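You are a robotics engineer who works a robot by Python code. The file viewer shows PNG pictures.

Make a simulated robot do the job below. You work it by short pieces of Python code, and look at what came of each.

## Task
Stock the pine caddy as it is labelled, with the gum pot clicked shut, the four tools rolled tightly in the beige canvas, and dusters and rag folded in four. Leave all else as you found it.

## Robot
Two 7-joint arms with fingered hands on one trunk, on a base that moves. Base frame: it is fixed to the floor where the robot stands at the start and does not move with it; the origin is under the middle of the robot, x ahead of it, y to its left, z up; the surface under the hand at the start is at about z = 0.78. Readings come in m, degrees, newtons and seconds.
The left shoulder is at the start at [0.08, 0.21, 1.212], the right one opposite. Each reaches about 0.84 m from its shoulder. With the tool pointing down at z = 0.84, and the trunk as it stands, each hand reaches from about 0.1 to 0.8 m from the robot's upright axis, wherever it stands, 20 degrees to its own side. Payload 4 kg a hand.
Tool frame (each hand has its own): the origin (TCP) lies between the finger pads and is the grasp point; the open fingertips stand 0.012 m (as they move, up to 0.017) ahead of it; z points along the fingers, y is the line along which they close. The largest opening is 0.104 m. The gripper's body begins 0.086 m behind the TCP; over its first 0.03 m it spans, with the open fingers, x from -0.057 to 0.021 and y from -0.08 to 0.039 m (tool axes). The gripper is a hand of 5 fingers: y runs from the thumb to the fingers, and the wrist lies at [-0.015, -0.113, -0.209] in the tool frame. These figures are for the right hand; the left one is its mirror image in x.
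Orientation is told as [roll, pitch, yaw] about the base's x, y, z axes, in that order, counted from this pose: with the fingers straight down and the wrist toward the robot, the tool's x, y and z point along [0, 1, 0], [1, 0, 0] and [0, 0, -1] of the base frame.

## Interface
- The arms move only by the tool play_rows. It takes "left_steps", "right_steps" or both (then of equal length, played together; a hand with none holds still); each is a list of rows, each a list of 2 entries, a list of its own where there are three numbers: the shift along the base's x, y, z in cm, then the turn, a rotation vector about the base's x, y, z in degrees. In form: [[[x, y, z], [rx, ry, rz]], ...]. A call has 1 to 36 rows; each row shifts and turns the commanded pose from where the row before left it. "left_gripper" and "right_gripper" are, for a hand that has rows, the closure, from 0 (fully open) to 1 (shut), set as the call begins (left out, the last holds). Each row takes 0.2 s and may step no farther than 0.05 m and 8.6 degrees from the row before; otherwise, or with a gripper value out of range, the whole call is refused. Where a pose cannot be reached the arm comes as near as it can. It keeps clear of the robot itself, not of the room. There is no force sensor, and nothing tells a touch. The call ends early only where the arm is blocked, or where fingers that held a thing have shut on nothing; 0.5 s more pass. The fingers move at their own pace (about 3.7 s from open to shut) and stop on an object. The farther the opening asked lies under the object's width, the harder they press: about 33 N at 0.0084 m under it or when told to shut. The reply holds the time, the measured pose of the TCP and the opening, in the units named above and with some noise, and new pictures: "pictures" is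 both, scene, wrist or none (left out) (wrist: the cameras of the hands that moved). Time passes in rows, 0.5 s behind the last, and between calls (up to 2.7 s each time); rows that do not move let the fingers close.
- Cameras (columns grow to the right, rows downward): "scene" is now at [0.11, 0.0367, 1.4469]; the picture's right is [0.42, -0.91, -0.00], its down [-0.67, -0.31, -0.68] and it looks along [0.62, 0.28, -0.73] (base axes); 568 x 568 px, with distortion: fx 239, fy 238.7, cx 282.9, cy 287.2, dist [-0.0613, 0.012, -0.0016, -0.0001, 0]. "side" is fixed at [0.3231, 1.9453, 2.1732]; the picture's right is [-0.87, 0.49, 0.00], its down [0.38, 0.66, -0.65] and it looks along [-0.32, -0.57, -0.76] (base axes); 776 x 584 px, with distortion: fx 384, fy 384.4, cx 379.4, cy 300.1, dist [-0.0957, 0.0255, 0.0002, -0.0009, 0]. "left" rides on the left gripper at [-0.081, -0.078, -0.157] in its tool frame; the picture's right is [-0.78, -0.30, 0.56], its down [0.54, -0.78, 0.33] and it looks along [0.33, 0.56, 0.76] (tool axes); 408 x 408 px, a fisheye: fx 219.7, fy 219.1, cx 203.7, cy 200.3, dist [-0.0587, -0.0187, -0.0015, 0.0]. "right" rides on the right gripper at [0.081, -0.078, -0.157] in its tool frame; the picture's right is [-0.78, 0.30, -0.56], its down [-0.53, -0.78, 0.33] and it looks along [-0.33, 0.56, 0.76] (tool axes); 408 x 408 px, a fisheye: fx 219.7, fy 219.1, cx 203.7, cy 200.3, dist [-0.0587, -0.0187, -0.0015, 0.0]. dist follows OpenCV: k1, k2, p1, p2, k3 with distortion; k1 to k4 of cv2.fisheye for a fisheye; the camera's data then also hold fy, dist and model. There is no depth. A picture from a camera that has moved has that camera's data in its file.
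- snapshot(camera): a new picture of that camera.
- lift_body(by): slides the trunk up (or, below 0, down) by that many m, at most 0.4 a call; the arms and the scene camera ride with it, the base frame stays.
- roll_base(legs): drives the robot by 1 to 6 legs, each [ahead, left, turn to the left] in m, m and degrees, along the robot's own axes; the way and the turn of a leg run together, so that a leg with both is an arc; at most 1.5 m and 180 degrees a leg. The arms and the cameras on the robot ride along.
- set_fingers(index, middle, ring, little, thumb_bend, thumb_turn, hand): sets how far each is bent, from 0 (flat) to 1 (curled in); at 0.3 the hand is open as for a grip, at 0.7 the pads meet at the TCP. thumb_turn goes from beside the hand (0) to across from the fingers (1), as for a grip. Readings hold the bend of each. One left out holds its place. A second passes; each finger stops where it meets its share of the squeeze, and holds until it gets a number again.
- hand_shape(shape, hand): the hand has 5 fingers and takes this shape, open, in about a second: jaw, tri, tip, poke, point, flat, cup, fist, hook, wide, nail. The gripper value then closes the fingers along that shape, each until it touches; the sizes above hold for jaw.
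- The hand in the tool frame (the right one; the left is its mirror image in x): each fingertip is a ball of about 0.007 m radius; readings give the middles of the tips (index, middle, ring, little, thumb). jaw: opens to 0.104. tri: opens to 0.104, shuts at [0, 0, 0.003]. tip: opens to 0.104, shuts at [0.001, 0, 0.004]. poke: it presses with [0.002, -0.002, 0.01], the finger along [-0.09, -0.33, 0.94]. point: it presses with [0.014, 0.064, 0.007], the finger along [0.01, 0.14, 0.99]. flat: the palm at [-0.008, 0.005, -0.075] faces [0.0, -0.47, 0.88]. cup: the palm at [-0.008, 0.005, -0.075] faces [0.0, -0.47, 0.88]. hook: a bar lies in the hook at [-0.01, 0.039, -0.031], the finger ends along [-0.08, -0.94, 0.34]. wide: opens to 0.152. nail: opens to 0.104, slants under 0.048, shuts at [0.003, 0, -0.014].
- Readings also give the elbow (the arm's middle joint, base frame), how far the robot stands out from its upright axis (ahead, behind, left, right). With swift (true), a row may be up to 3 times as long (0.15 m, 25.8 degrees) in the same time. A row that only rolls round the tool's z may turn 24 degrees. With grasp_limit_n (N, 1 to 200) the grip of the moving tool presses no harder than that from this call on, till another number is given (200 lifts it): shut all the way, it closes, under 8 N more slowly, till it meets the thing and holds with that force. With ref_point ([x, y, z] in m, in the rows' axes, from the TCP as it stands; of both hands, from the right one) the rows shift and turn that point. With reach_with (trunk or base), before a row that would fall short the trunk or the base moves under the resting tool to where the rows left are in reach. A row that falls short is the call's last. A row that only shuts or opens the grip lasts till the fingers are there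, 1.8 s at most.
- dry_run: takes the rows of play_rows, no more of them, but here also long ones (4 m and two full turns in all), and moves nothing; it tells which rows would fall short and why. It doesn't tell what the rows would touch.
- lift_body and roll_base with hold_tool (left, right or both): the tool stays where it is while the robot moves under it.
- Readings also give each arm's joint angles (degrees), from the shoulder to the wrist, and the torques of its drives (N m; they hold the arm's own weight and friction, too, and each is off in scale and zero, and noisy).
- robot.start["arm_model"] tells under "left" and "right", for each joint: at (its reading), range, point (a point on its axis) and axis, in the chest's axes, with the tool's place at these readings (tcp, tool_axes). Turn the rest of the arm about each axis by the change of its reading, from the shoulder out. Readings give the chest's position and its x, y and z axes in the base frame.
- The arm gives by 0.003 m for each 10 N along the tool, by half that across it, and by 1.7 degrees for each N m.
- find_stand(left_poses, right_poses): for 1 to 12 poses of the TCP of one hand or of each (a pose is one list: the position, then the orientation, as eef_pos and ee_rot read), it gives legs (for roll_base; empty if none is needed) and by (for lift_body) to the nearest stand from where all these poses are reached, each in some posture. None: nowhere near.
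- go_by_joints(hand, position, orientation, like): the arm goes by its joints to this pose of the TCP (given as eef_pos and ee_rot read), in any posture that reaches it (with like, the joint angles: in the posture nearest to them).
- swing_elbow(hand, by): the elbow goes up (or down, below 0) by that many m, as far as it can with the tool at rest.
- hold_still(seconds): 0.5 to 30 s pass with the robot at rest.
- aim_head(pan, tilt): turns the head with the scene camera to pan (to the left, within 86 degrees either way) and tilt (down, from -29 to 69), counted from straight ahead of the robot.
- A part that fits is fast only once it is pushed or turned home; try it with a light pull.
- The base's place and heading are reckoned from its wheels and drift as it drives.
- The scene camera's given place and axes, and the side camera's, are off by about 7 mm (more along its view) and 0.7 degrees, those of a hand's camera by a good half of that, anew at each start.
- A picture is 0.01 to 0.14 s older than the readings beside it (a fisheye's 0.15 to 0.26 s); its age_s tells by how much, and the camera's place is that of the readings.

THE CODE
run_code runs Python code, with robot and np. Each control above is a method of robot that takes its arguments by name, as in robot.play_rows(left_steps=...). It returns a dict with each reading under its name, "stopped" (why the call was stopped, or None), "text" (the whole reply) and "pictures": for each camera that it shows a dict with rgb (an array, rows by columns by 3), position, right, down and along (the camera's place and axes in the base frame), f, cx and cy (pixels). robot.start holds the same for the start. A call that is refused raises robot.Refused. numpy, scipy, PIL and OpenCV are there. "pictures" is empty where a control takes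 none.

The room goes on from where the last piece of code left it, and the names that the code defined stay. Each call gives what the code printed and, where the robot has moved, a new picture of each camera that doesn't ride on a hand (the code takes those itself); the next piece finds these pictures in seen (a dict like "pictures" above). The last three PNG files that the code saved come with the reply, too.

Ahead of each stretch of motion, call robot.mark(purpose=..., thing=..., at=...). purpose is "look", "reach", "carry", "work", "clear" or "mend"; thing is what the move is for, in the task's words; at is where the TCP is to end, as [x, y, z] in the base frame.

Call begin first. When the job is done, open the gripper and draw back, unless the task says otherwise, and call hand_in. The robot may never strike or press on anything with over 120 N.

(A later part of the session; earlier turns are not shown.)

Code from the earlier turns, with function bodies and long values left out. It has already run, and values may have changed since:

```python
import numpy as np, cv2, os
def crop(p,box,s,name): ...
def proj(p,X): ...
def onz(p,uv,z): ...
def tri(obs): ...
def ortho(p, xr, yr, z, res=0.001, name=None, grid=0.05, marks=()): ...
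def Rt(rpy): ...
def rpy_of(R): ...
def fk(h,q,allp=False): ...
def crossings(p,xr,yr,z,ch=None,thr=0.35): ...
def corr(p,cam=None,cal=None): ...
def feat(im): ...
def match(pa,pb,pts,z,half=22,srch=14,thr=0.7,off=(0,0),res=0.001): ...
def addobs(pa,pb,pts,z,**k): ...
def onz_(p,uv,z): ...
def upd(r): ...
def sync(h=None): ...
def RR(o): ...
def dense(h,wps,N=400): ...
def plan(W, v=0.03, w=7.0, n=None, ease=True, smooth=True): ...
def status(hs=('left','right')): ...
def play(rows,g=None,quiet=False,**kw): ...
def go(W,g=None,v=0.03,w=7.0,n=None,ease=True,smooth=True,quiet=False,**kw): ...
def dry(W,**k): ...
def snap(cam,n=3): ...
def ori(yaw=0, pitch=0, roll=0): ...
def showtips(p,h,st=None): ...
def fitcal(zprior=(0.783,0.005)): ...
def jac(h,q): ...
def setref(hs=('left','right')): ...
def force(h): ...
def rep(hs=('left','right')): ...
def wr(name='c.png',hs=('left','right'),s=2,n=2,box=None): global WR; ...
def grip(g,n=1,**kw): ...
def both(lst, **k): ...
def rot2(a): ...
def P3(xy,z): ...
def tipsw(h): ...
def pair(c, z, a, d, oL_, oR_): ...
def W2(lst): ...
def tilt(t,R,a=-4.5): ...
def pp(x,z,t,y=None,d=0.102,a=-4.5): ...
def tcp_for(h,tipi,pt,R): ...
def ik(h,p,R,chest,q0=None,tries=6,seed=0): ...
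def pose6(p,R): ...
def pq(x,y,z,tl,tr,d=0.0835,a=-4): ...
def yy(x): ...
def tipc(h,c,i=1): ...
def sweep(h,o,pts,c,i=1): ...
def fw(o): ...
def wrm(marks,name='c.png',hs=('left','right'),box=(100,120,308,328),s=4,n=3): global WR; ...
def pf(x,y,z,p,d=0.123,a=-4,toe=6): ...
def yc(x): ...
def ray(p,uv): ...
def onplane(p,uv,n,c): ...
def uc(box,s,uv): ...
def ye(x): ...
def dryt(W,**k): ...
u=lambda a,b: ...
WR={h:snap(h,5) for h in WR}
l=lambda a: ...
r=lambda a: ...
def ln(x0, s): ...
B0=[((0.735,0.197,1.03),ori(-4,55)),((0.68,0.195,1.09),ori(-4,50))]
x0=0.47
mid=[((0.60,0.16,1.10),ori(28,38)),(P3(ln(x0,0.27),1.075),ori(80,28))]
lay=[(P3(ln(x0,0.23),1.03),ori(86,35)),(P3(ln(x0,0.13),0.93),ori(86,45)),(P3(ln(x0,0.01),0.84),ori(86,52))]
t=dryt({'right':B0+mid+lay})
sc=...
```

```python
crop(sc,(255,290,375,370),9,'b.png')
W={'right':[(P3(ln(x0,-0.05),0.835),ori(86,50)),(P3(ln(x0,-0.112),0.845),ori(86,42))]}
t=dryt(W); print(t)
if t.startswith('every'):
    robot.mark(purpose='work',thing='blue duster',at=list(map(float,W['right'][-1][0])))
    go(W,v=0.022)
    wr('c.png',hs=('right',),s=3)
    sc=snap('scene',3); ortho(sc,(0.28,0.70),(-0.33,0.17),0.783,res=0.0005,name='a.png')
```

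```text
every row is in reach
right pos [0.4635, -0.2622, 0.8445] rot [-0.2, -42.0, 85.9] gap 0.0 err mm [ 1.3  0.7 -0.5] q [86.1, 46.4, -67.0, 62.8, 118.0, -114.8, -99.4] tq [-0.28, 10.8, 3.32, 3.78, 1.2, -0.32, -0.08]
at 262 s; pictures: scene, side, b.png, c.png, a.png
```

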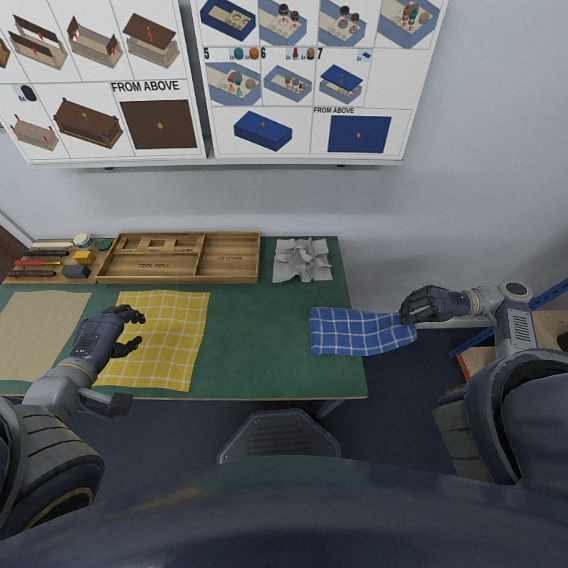

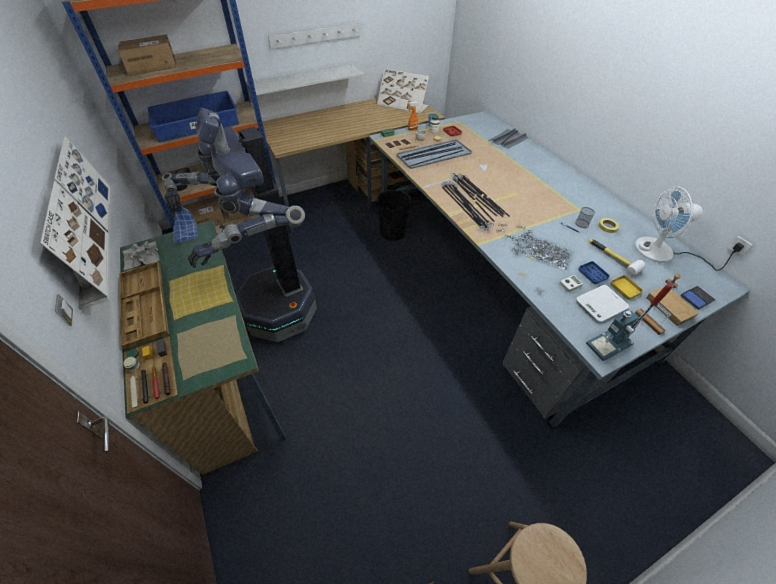

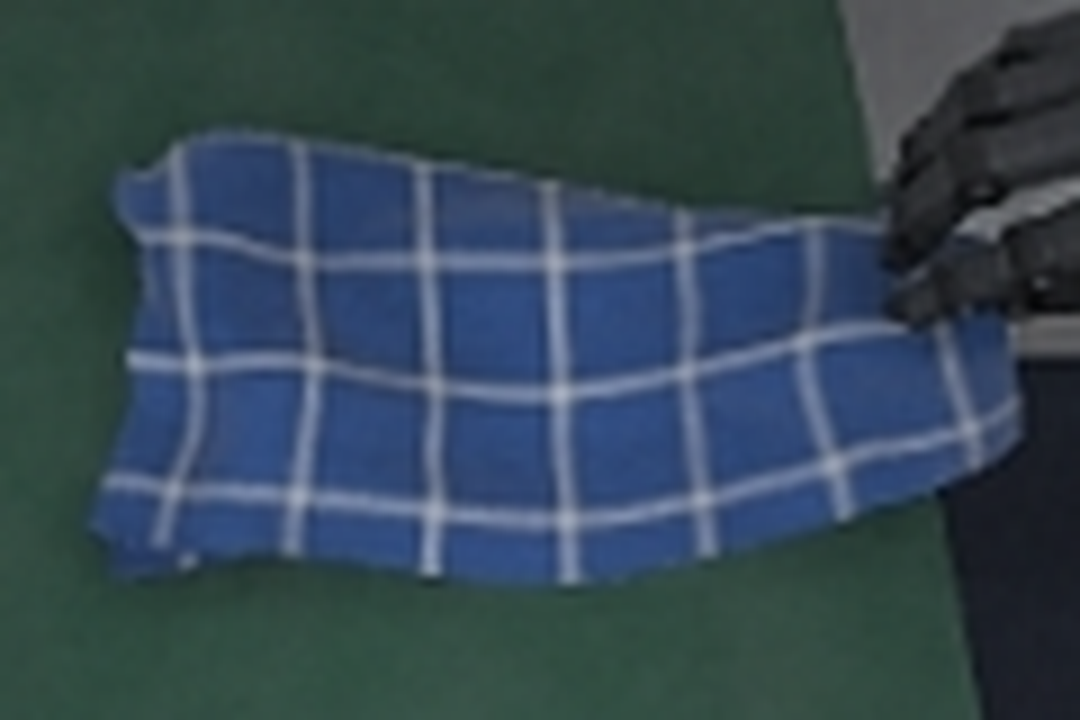

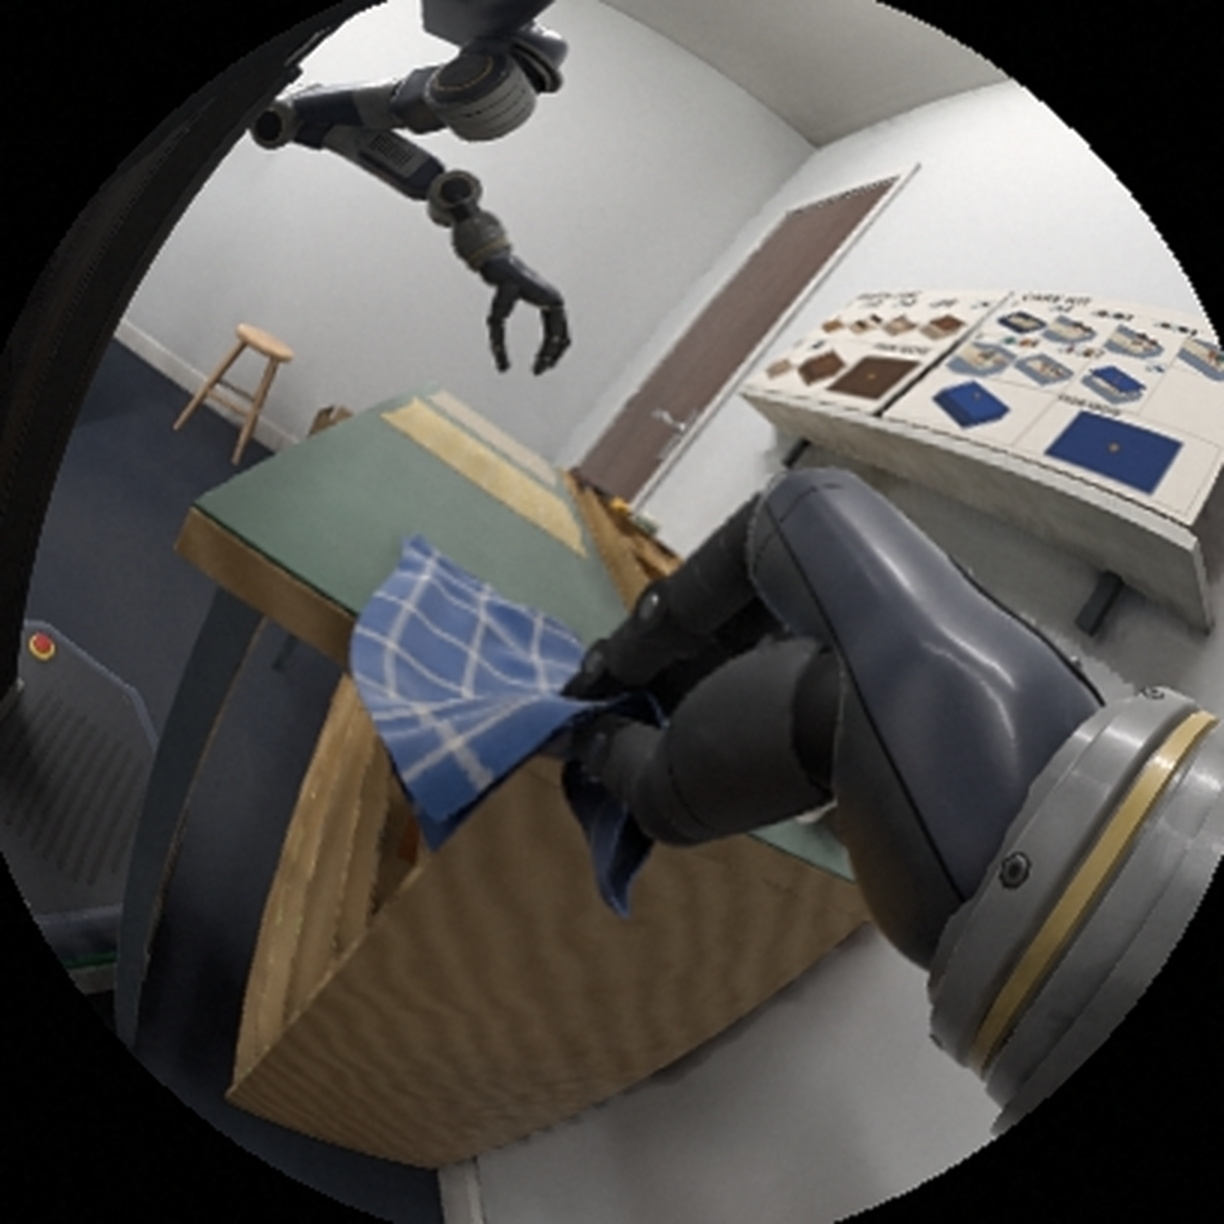

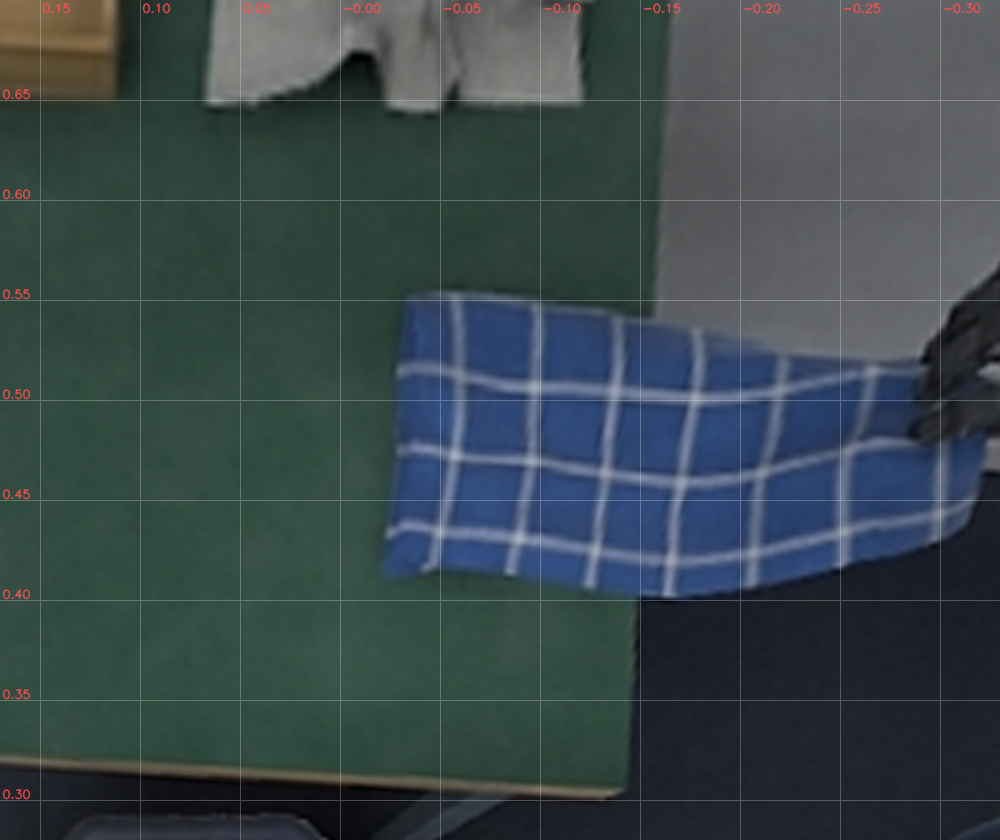

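```python
F=[(P3(ln(0.472,-0.128),0.85),ori(86,38)),(P3(ln(0.472,-0.10),0.885),ori(86,24)),(P3(ln(0.473,-0.04),0.905),ori(86,4)),(P3(ln(0.474,0.02),0.887),ori(85,-15)),(P3(ln(0.474,0.064),0.848),ori(85,-30)),(P3(ln(0.474,0.085),0.818),ori(85,-37))]
t=dryt({'right':F}); print(t)
if t.startswith('every'):
    robot.mark(purpose='work',thing='blue duster',at=list(map(float,F[-1][0])))
    go({'right':F},v=0.02,w=5)
    wr('c.png',hs=('right',),s=3)
    sc=snap('scene',3); ortho(sc,(0.28,0.70),(-0.33,0.17),0.783,res=0.0005,name='a.png')
```

```text
every row is in reach
right pos [0.4808, -0.0655, 0.8178] rot [0.0, 37.2, 85.3] gap 0.0 err mm [ 0.9  1.2 -0.2] q [37.2, 72.1, -96.1, 106.0, 71.1, -89.4, -14.9] tq [-0.29, 9.88, 4.91, 1.34, 0.07, -0.13, -0.12]
at 266 s; pictures: scene, side, c.png, a.png
```

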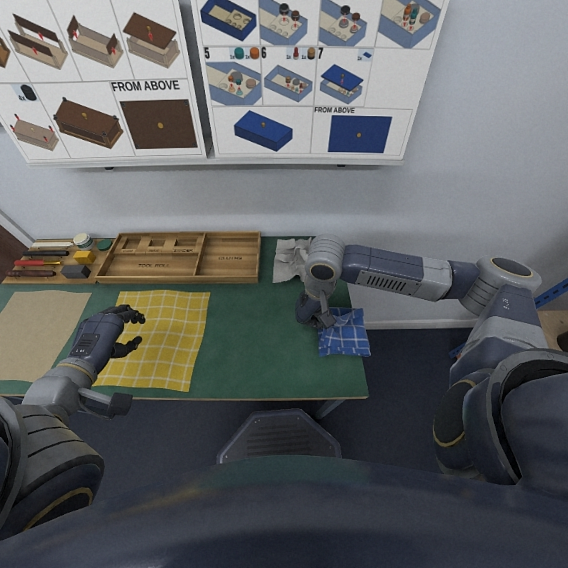

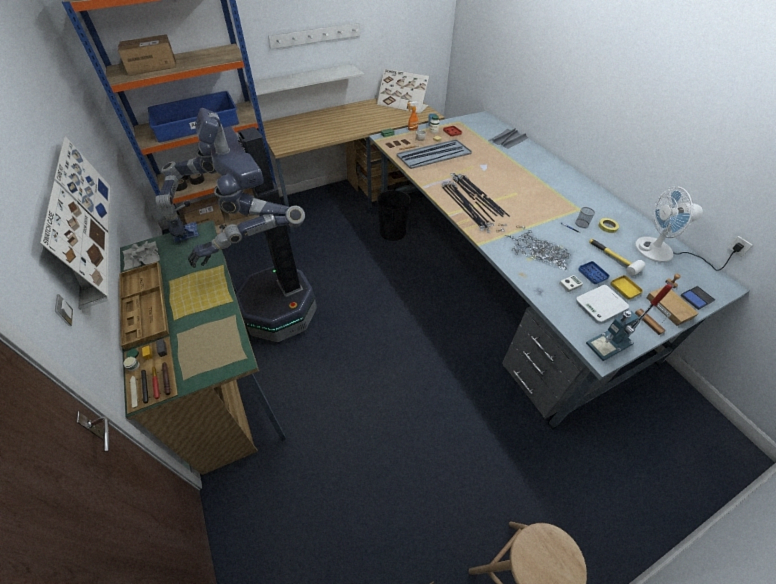

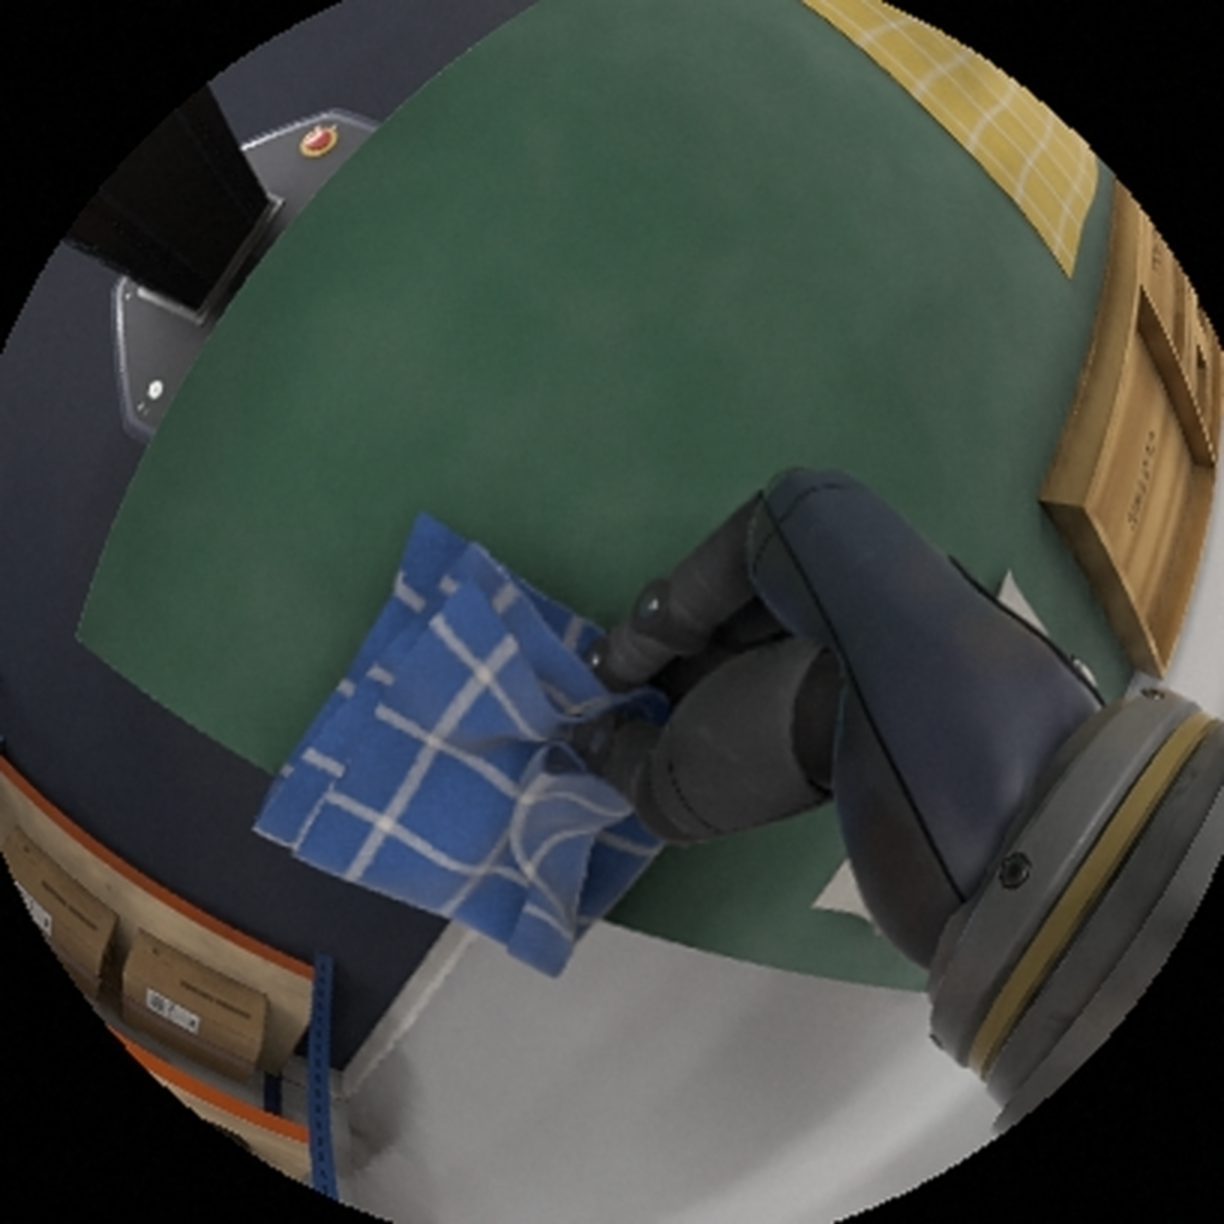

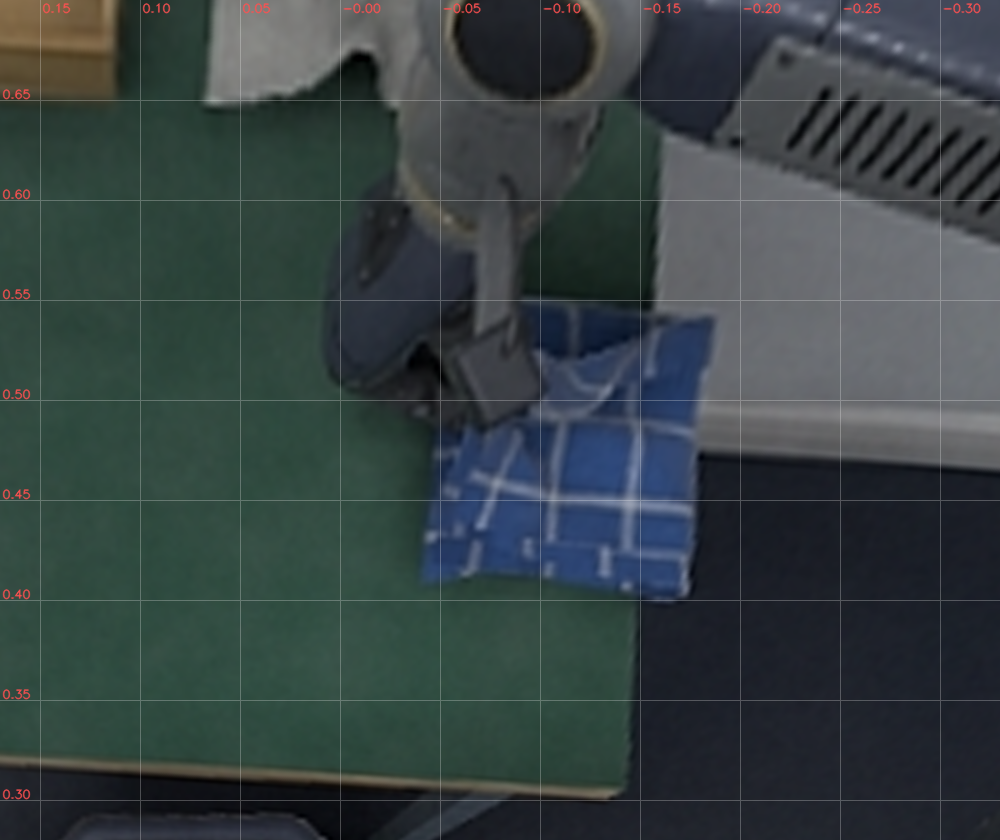

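```python
WR={h:snap(h,6) for h in ('right',)}; sc=snap('scene',6)
crop(WR['right'],(75,160,255,340),6,'a.png'); crop(sc,(295,290,380,365),12,'b.png')
ortho(WR['right'],(0.38,0.60),(-0.22,0.0),0.788,res=0.00025,name='c.png',grid=0.02)
```

```text
at 266 s; pictures: a.png, b.png, c.png
```

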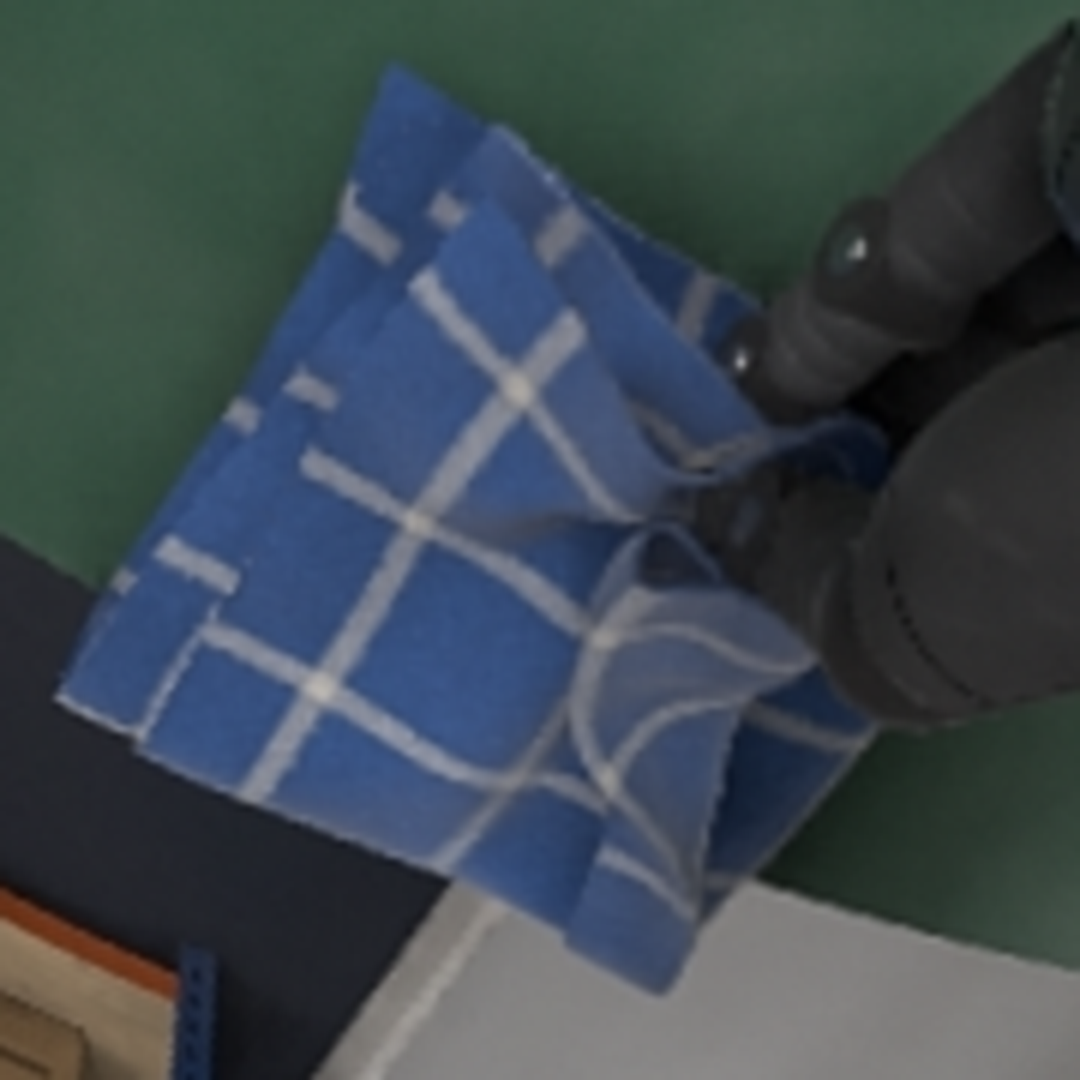

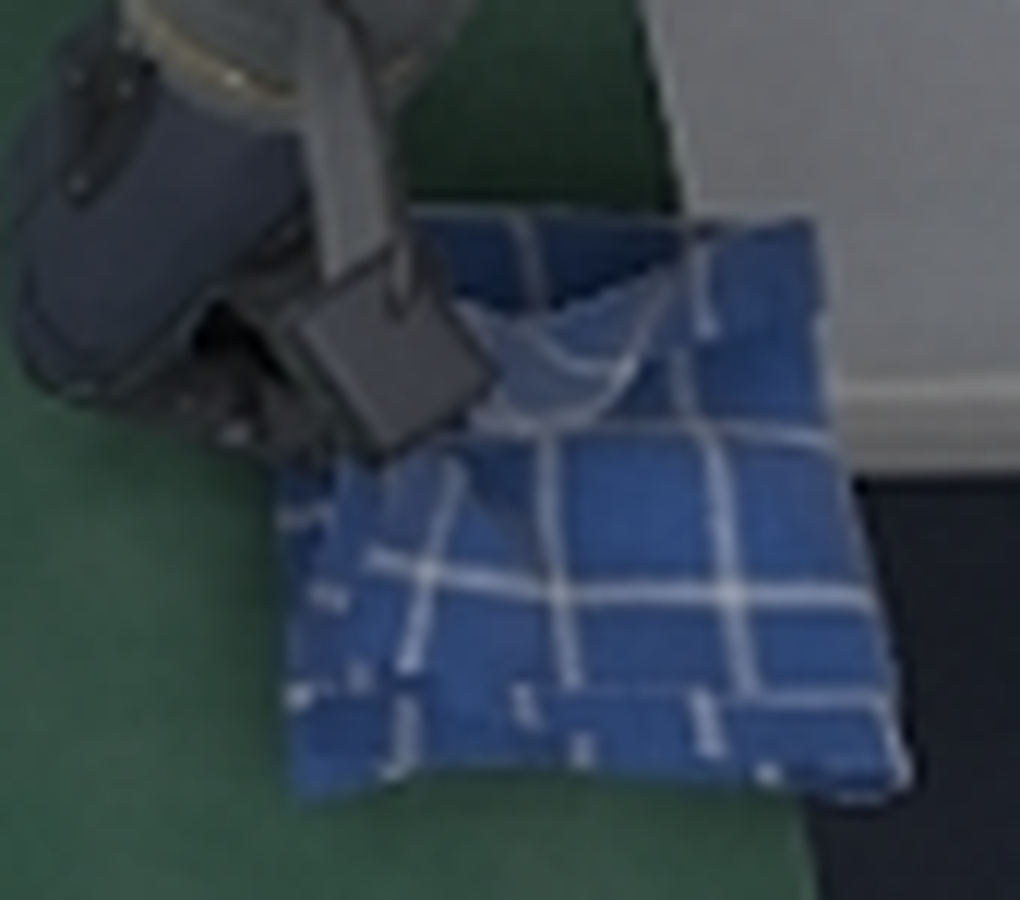

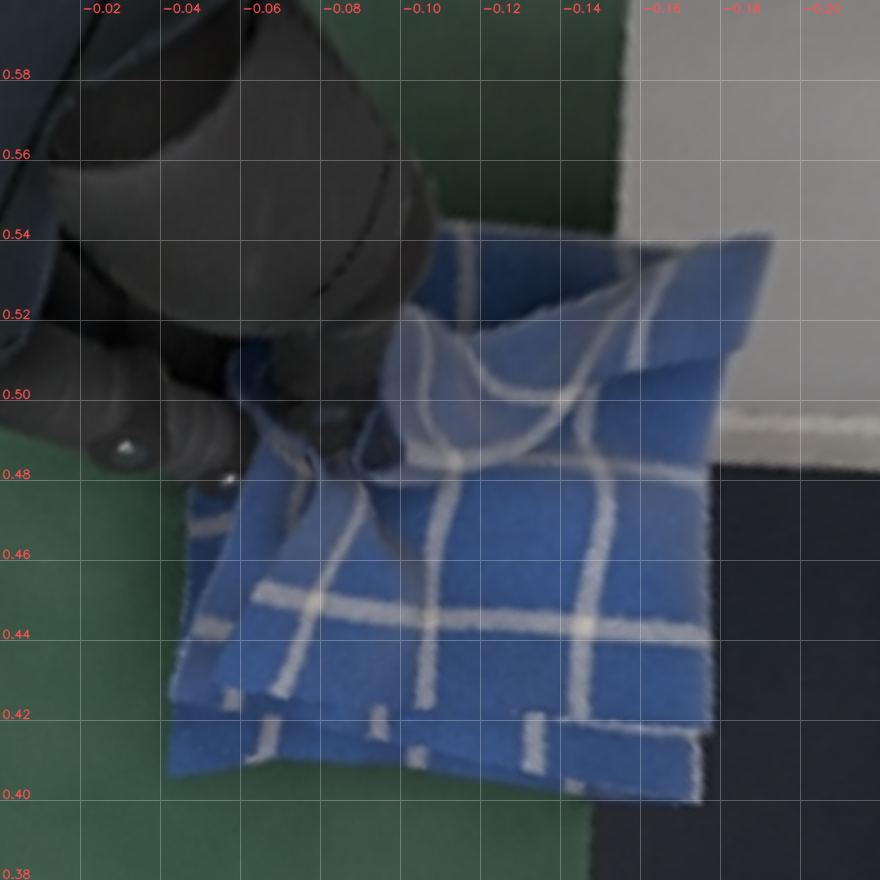

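```python
o=ori(85,-37)
robot.mark(purpose='clear',thing='blue duster',at=[0.50,-0.02,0.83])
go({'right':[((0.483,-0.061,0.810),o)]},n=2,quiet=True)
grip({'right':0.78})
go({'right':[((0.492,-0.045,0.812),o),((0.505,-0.02,0.83),o)]},v=0.012)
WR={h:snap(h,4) for h in ('right',)}; sc=snap('scene',4)
crop(WR['right'],(45,170,255,380),5,'a.png'); crop(sc,(295,290,380,365),12,'b.png')
ortho(WR['right'],(0.38,0.60),(-0.22,0.0),0.788,res=0.00025,name='c.png',grid=0.02)
```

```text
right pos [0.5064, -0.02, 0.8301] rot [0.0, 37.2, 85.1] gap 0.0238 err mm [1.4 0.  0.1] q [26.4, 74.0, -91.8, 97.6, 73.8, -90.5, -13.2] tq [0.47, 10.42, 4.84, 1.46, 0.0, 0.05, -0.06]
at 271 s; pictures: scene, side, a.png, b.png, c.png
```

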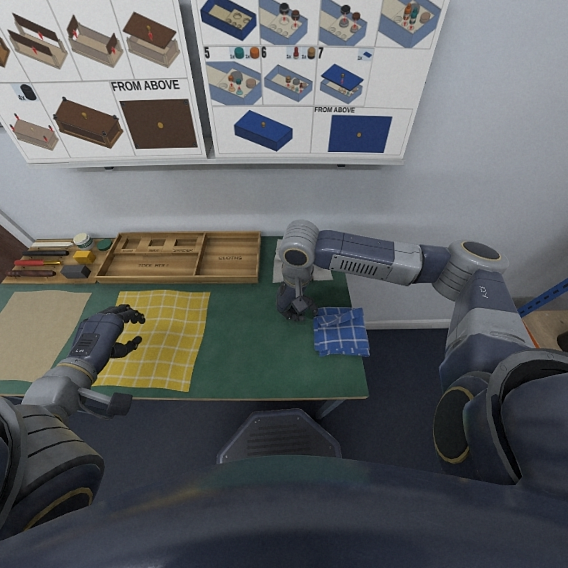

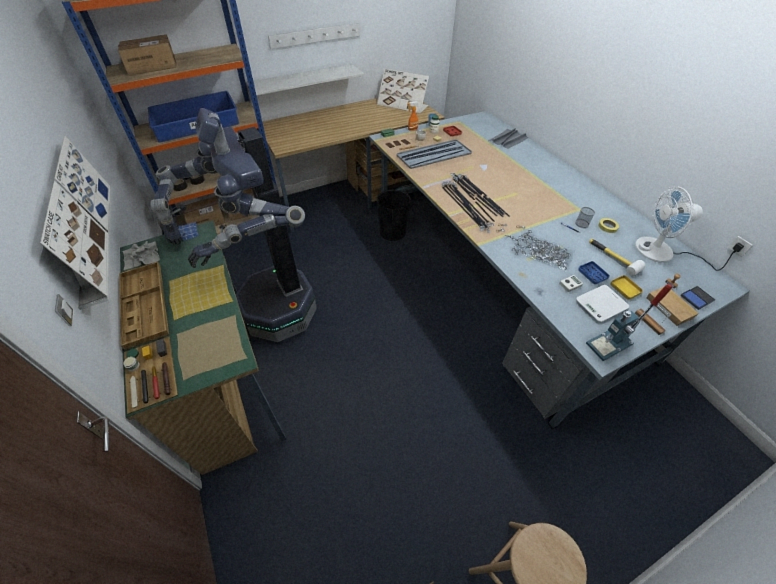

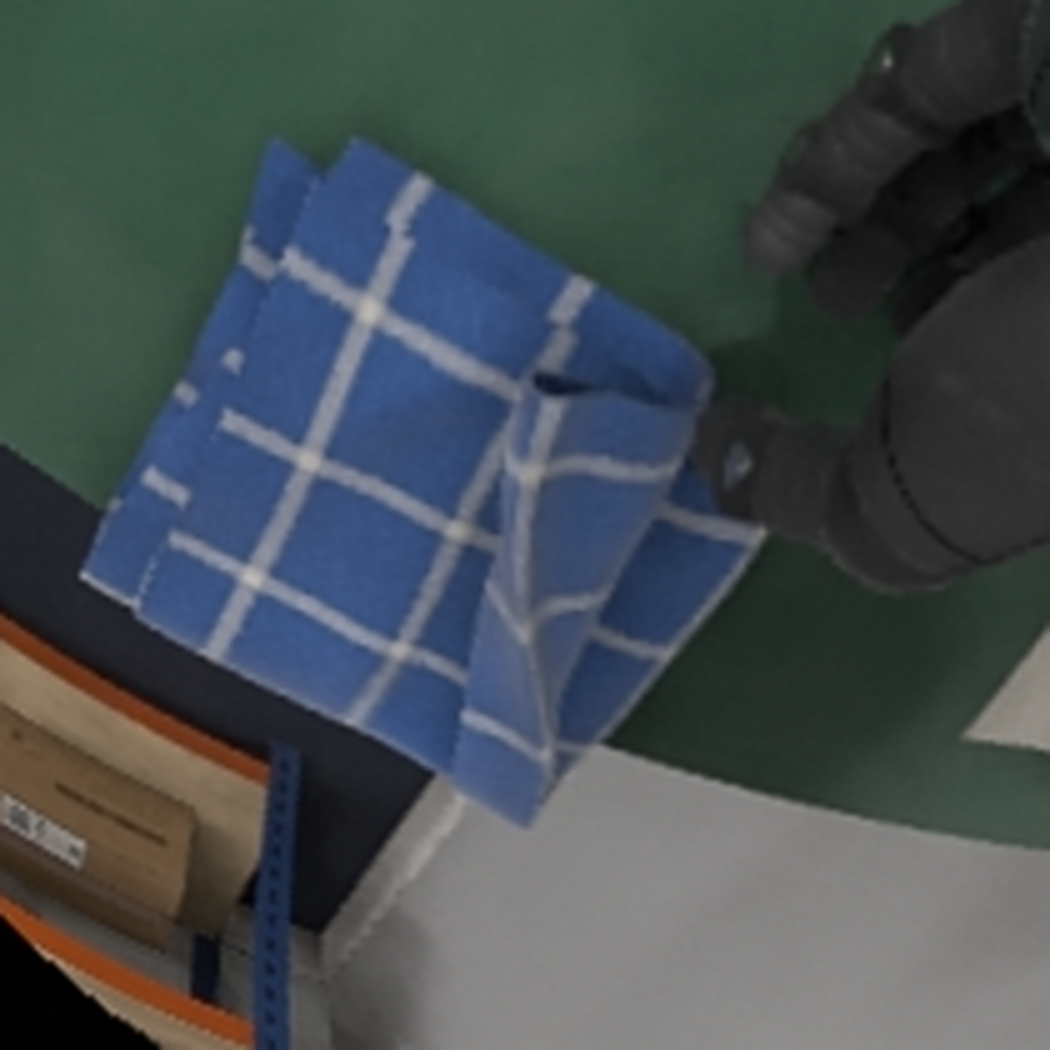

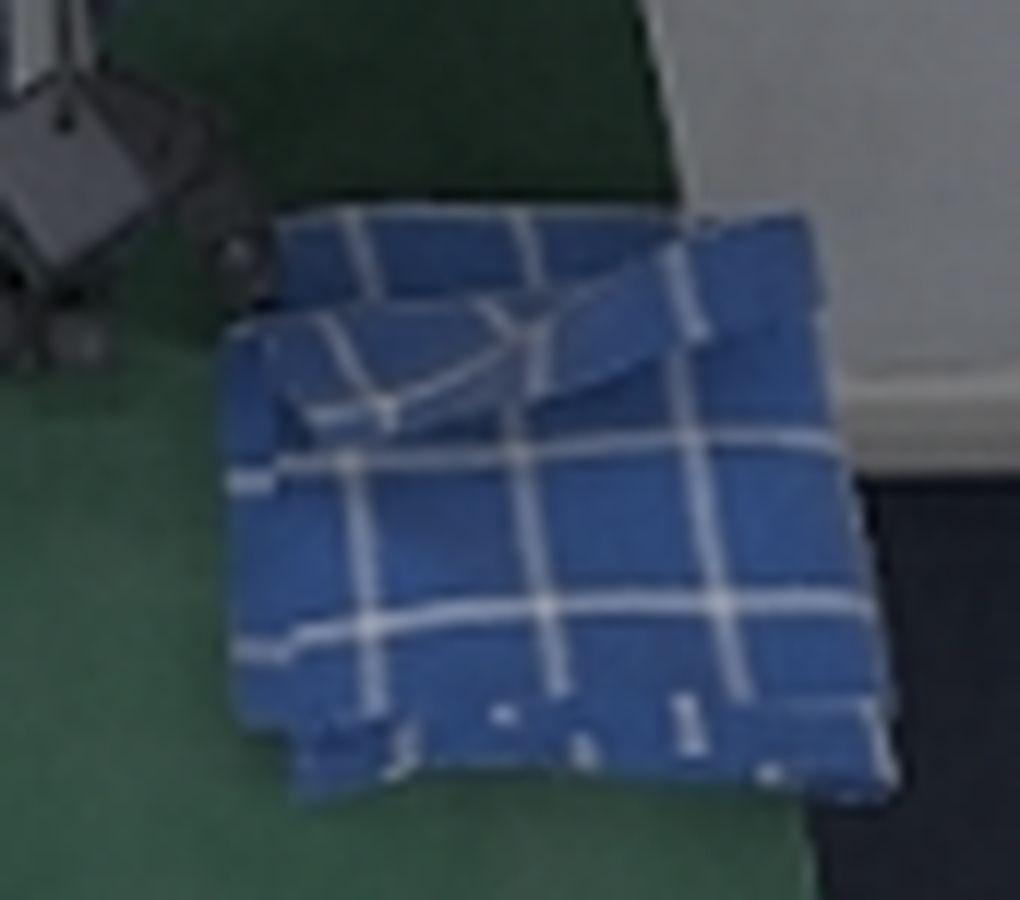

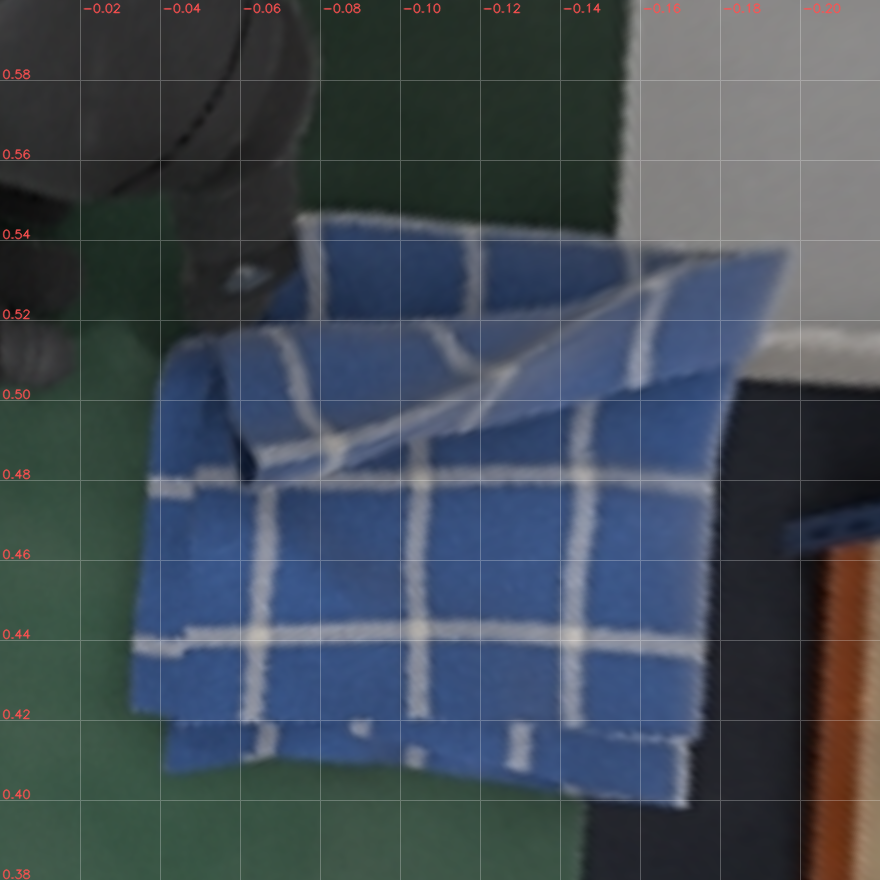

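```python
u=lambda a:uc((295,290),12,a); r=lambda a:uc((45,170),5,a)
for nm,a,b in [('flap x1',(385,412),(530,472)),('flap x2',(520,345),(527,630)),('flap end',(312,418),(552,398)),('fold1',(322,315),(675,470)),('top x',(372,622),(370,312)),('top x2',(548,607),(310,460)),('top x3',(720,602),(252,578)),('top x4',(692,437),(402,650)),('crease far',(805,213),(528,828)),('crease near',(895,790),(82,575)),('creaseB',(845,443),(358,722)),('creaseA',(875,605),(212,658)),('low far',(350,208),(755,535))]:
    print(nm,tri([(sc,u(a)),(WR['right'],r(b))]))
print(tipsw('right'))
```

```text
flap x1 (array([ 0.4777, -0.0651,  0.8257]), [array([ 0.1, -0.1]), array([-0.2, -0.4])])
flap x2 (array([ 0.4902, -0.0959,  0.8302]), [array([ 0.1, -0.5]), array([-0.9, -1. ])])
flap end (array([ 0.4731, -0.0471,  0.8334]), [array([-0.1,  0.1]), array([0.1, 0.3])])
fold1 (array([ 0.5064, -0.0573,  0.8158]), [array([ 0., -0.]), array([-0., -0.])])
top x (array([ 0.4406, -0.0599,  0.8003]), [array([ 0., -0.]), array([-0. , -0.1])])
top x2 (array([ 0.4423, -0.0988,  0.7976]), [array([-0.,  0.]), array([0. , 0.1])])
top x3 (array([ 0.4404, -0.1361,  0.7979]), [array([-0. ,  0.1]), array([0.1, 0.2])])
top x4 (array([ 0.4802, -0.1396,  0.7959]), [array([-0. ,  0.1]), array([0.2, 0.3])])
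crease far (array([ 0.5266, -0.1733,  0.8112]), [array([0. , 0.3]), array([0.4, 0.3])])
crease near (array([ 0.3991, -0.1662,  0.792 ]), [array([ 0.1, -0.2]), array([-0.2, -0.5])])
creaseB (array([ 0.4809, -0.1783,  0.7856]), [array([-0. ,  0.1]), array([0.1, 0.2])])
creaseA (array([ 0.4386, -0.1713,  0.7932]), [array([-0.1,  0.2]), array([0.2, 0.5])])
low far (array([ 0.5384, -0.0708,  0.8028]), [array([-0. ,  0.6]), array([1.2, 1. ])])
[[ 5.01388016e-01 -7.04784245e-03  8.15607877e-01]
 [ 5.18274489e-01 -9.09944949e-03  8.15311339e-01]
 [ 5.35550699e-01 -7.77570460e-03  8.17835280e-01]
 [ 5.51172937e-01  1.13206707e-05  8.27003044e-01]
 [ 5.04817565e-01 -3.72875767e-02  8.40640189e-01]]
at 271 s; pictures: none, as the robot has not moved
```

```python
o=ori(85,0)
W={'right':[((0.46,-0.015,0.835),ori(85,-25)),((0.418,-0.045,0.828),ori(85,-8)),((0.42,-0.075,0.818),o),((0.48,-0.082,0.816),o),((0.555,-0.088,0.814),o),((0.565,-0.11,0.85),ori(85,10)),((0.52,-0.20,0.845),ori(85,35))]}
t=dryt(W); print(t)
if t.startswith('every'):
    robot.mark(purpose='mend',thing='blue duster',at=[0.555,-0.088,0.814])
    go(W,v=0.018)
    WR={h:snap(h,4) for h in ('right',)}; sc=snap('scene',4)
    crop(WR['right'],(45,120,255,330),5,'a.png'); crop(sc,(295,290,380,365),12,'b.png')
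```

```text
every row is in reach
right pos [0.5206, -0.2013, 0.8453] rot [-0.3, -35.2, 84.9] gap 0.0238 err mm [ 0.6 -1.3  0.3] q [80.3, 50.8, -76.3, 71.3, 120.7, -96.6, -94.2] tq [-0.34, 10.0, 4.24, 3.01, 1.34, -0.29, -0.13]
at 277 s; pictures: scene, side, a.png, b.png
```

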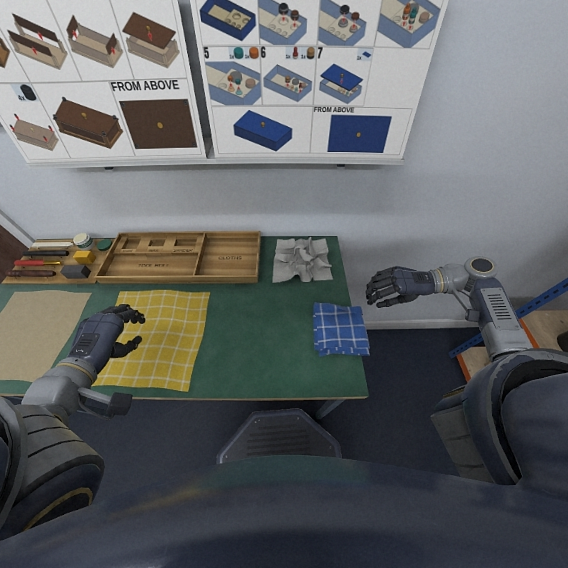

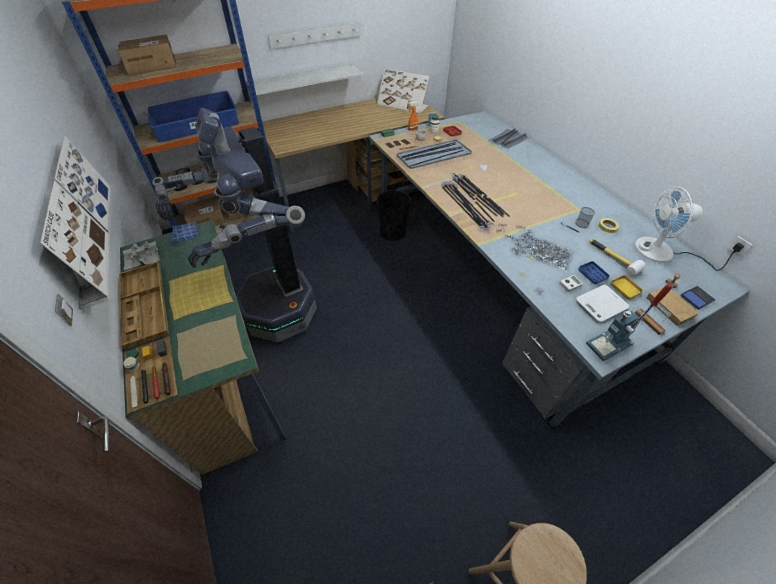

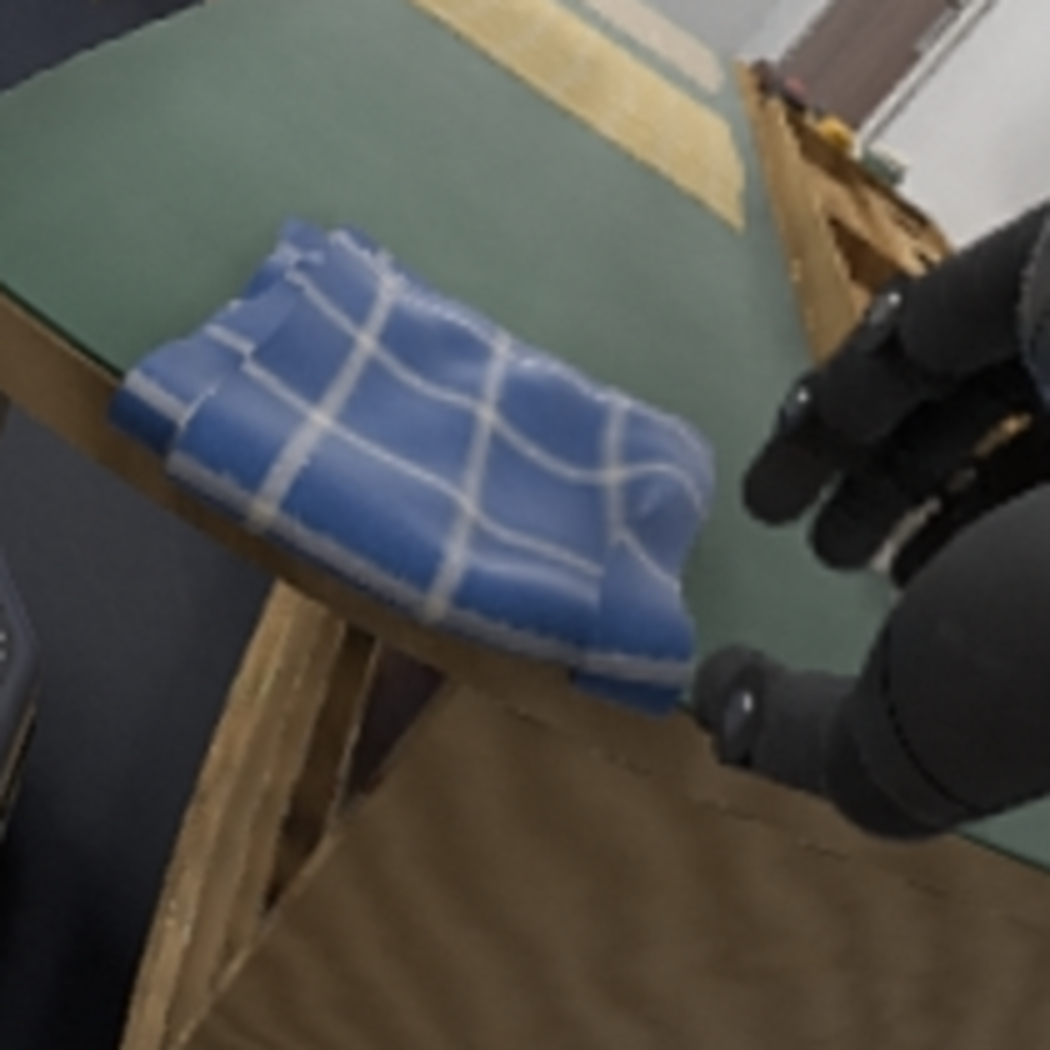

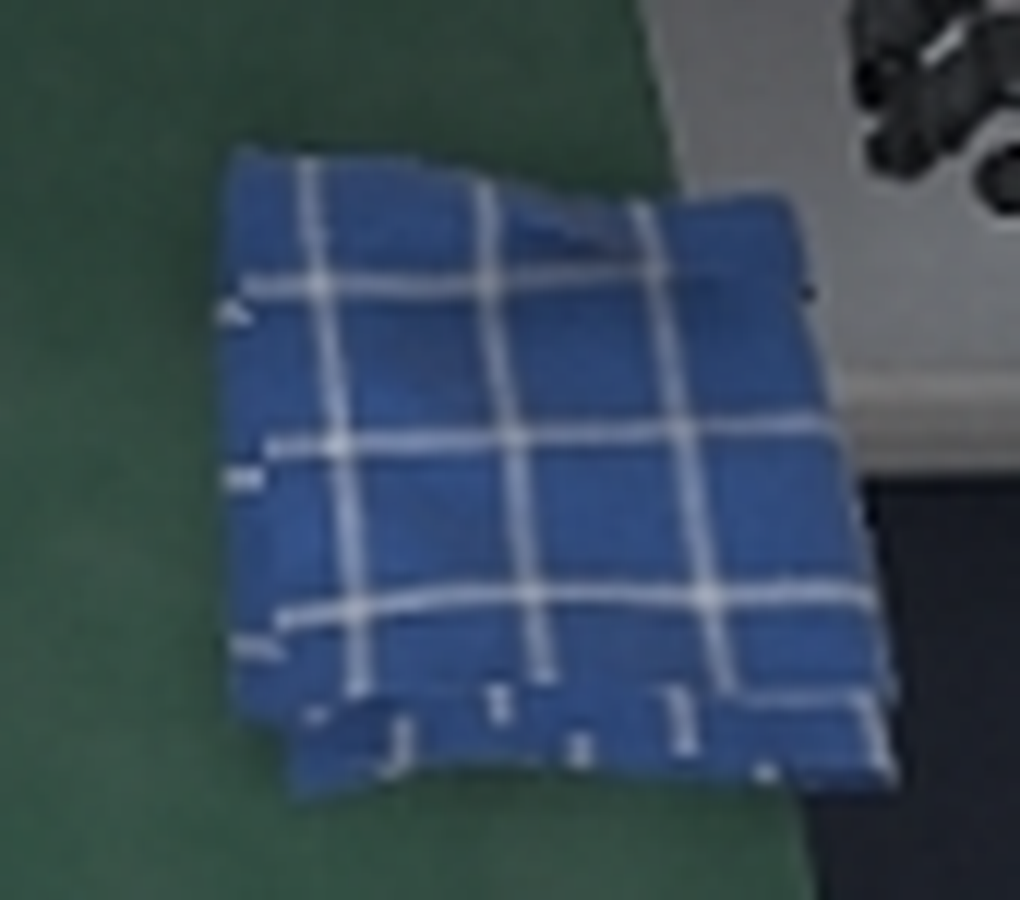

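```python
u=lambda a:uc((295,290),12,a); r=lambda a:uc((45,120),5,a)
for nm,a,b in [('x3',(708,597),(320,420)),('x4',(680,425),(467,502)),('creaseB',(835,422),(448,570)),('creaseA',(870,597),(280,480)),('crease near',(890,785),(118,400)),('far',(797,200),(690,640))]:
    print(nm,tri([(sc,u(a)),(WR['right'],r(b))]))
for b in [(258,528),(432,620),(580,685)]: print([onplane(WR['right'],r(b),(0,1,0),y).tolist() for y in (-0.165,-0.175)])
o=ori(86,52)
x0=0.472; y0=ye(x0); print(y0)
S1=sweep('right',o,[(x0+0.012,y0-0.075,0.785),(x0,y0-0.04,0.758),(x0,y0-0.011,0.762)],0.55,4)
S2=sweep('right',o,[(x0,y0-0.0095,0.777)],0.7,4)
S3=sweep('right',o,[(x0,y0-0.006,0.790)],0.95,4)
print([np.round(s[0],3) for s in S1+S2+S3])
C=[((0.485,-0.15,0.87),ori(66,50)),((0.535,-0.11,0.96),ori(20,50)),((0.62,0.03,0.99),ori(0,50)),((0.72,0.19,0.98),ori(-4,48)),((0.80,0.197,0.955),ori(-4,45)),((0.78,0.198,0.895),ori(-4,45)),((0.705,0.203,0.83),ori(-4,38))]
print(dryt({'right':S1+S2+S3})); print(dryt({'right':S1+S2+S3+C}))
```

```text
x3 (array([ 0.4433, -0.1381,  0.7877]), [array([0.2, 0.8]), array([1.6, 0.3])])
x4 (array([ 0.4833, -0.1402,  0.7899]), [array([0.1, 0.9]), array([1.9, 0.3])])
creaseB (array([ 0.4793, -0.1738,  0.7949]), [array([0.1, 0.8]), array([2.1, 0.3])])
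creaseA (array([ 0.4391, -0.172 ,  0.7925]), [array([0.2, 0.6]), array([1.5, 0.3])])
crease near (array([ 0.3998, -0.1684,  0.7853]), [array([0.3, 0.6]), array([1.3, 0.3])])
far (array([ 0.5311, -0.1743,  0.8074]), [array([-0. ,  0.4]), array([1. , 0.1])])
[[0.439, -0.165, 0.7717], [0.4382, -0.175, 0.7801]]
[[0.4838, -0.165, 0.7723], [0.4806, -0.175, 0.7807]]
[[0.5225, -0.165, 0.7743], [0.5172, -0.175, 0.7826]]
-0.15135600000000002
[array([ 0.485, -0.21 ,  0.811]), array([ 0.473, -0.175,  0.784]), array([ 0.473, -0.146,  0.788]), array([ 0.473, -0.149,  0.797]), array([ 0.472, -0.154,  0.8  ])]
every row is in reach
right hand would fall short: row 24 (row 24: joint 1, 2 at its end (1 is at the shoulder); short by 0.024 m and 1.0 degrees; another posture of the arm reaches the last pose; with reach_with the robot looks for a place from which the rows are in reach)
at 277 s; pictures: scene, side
```

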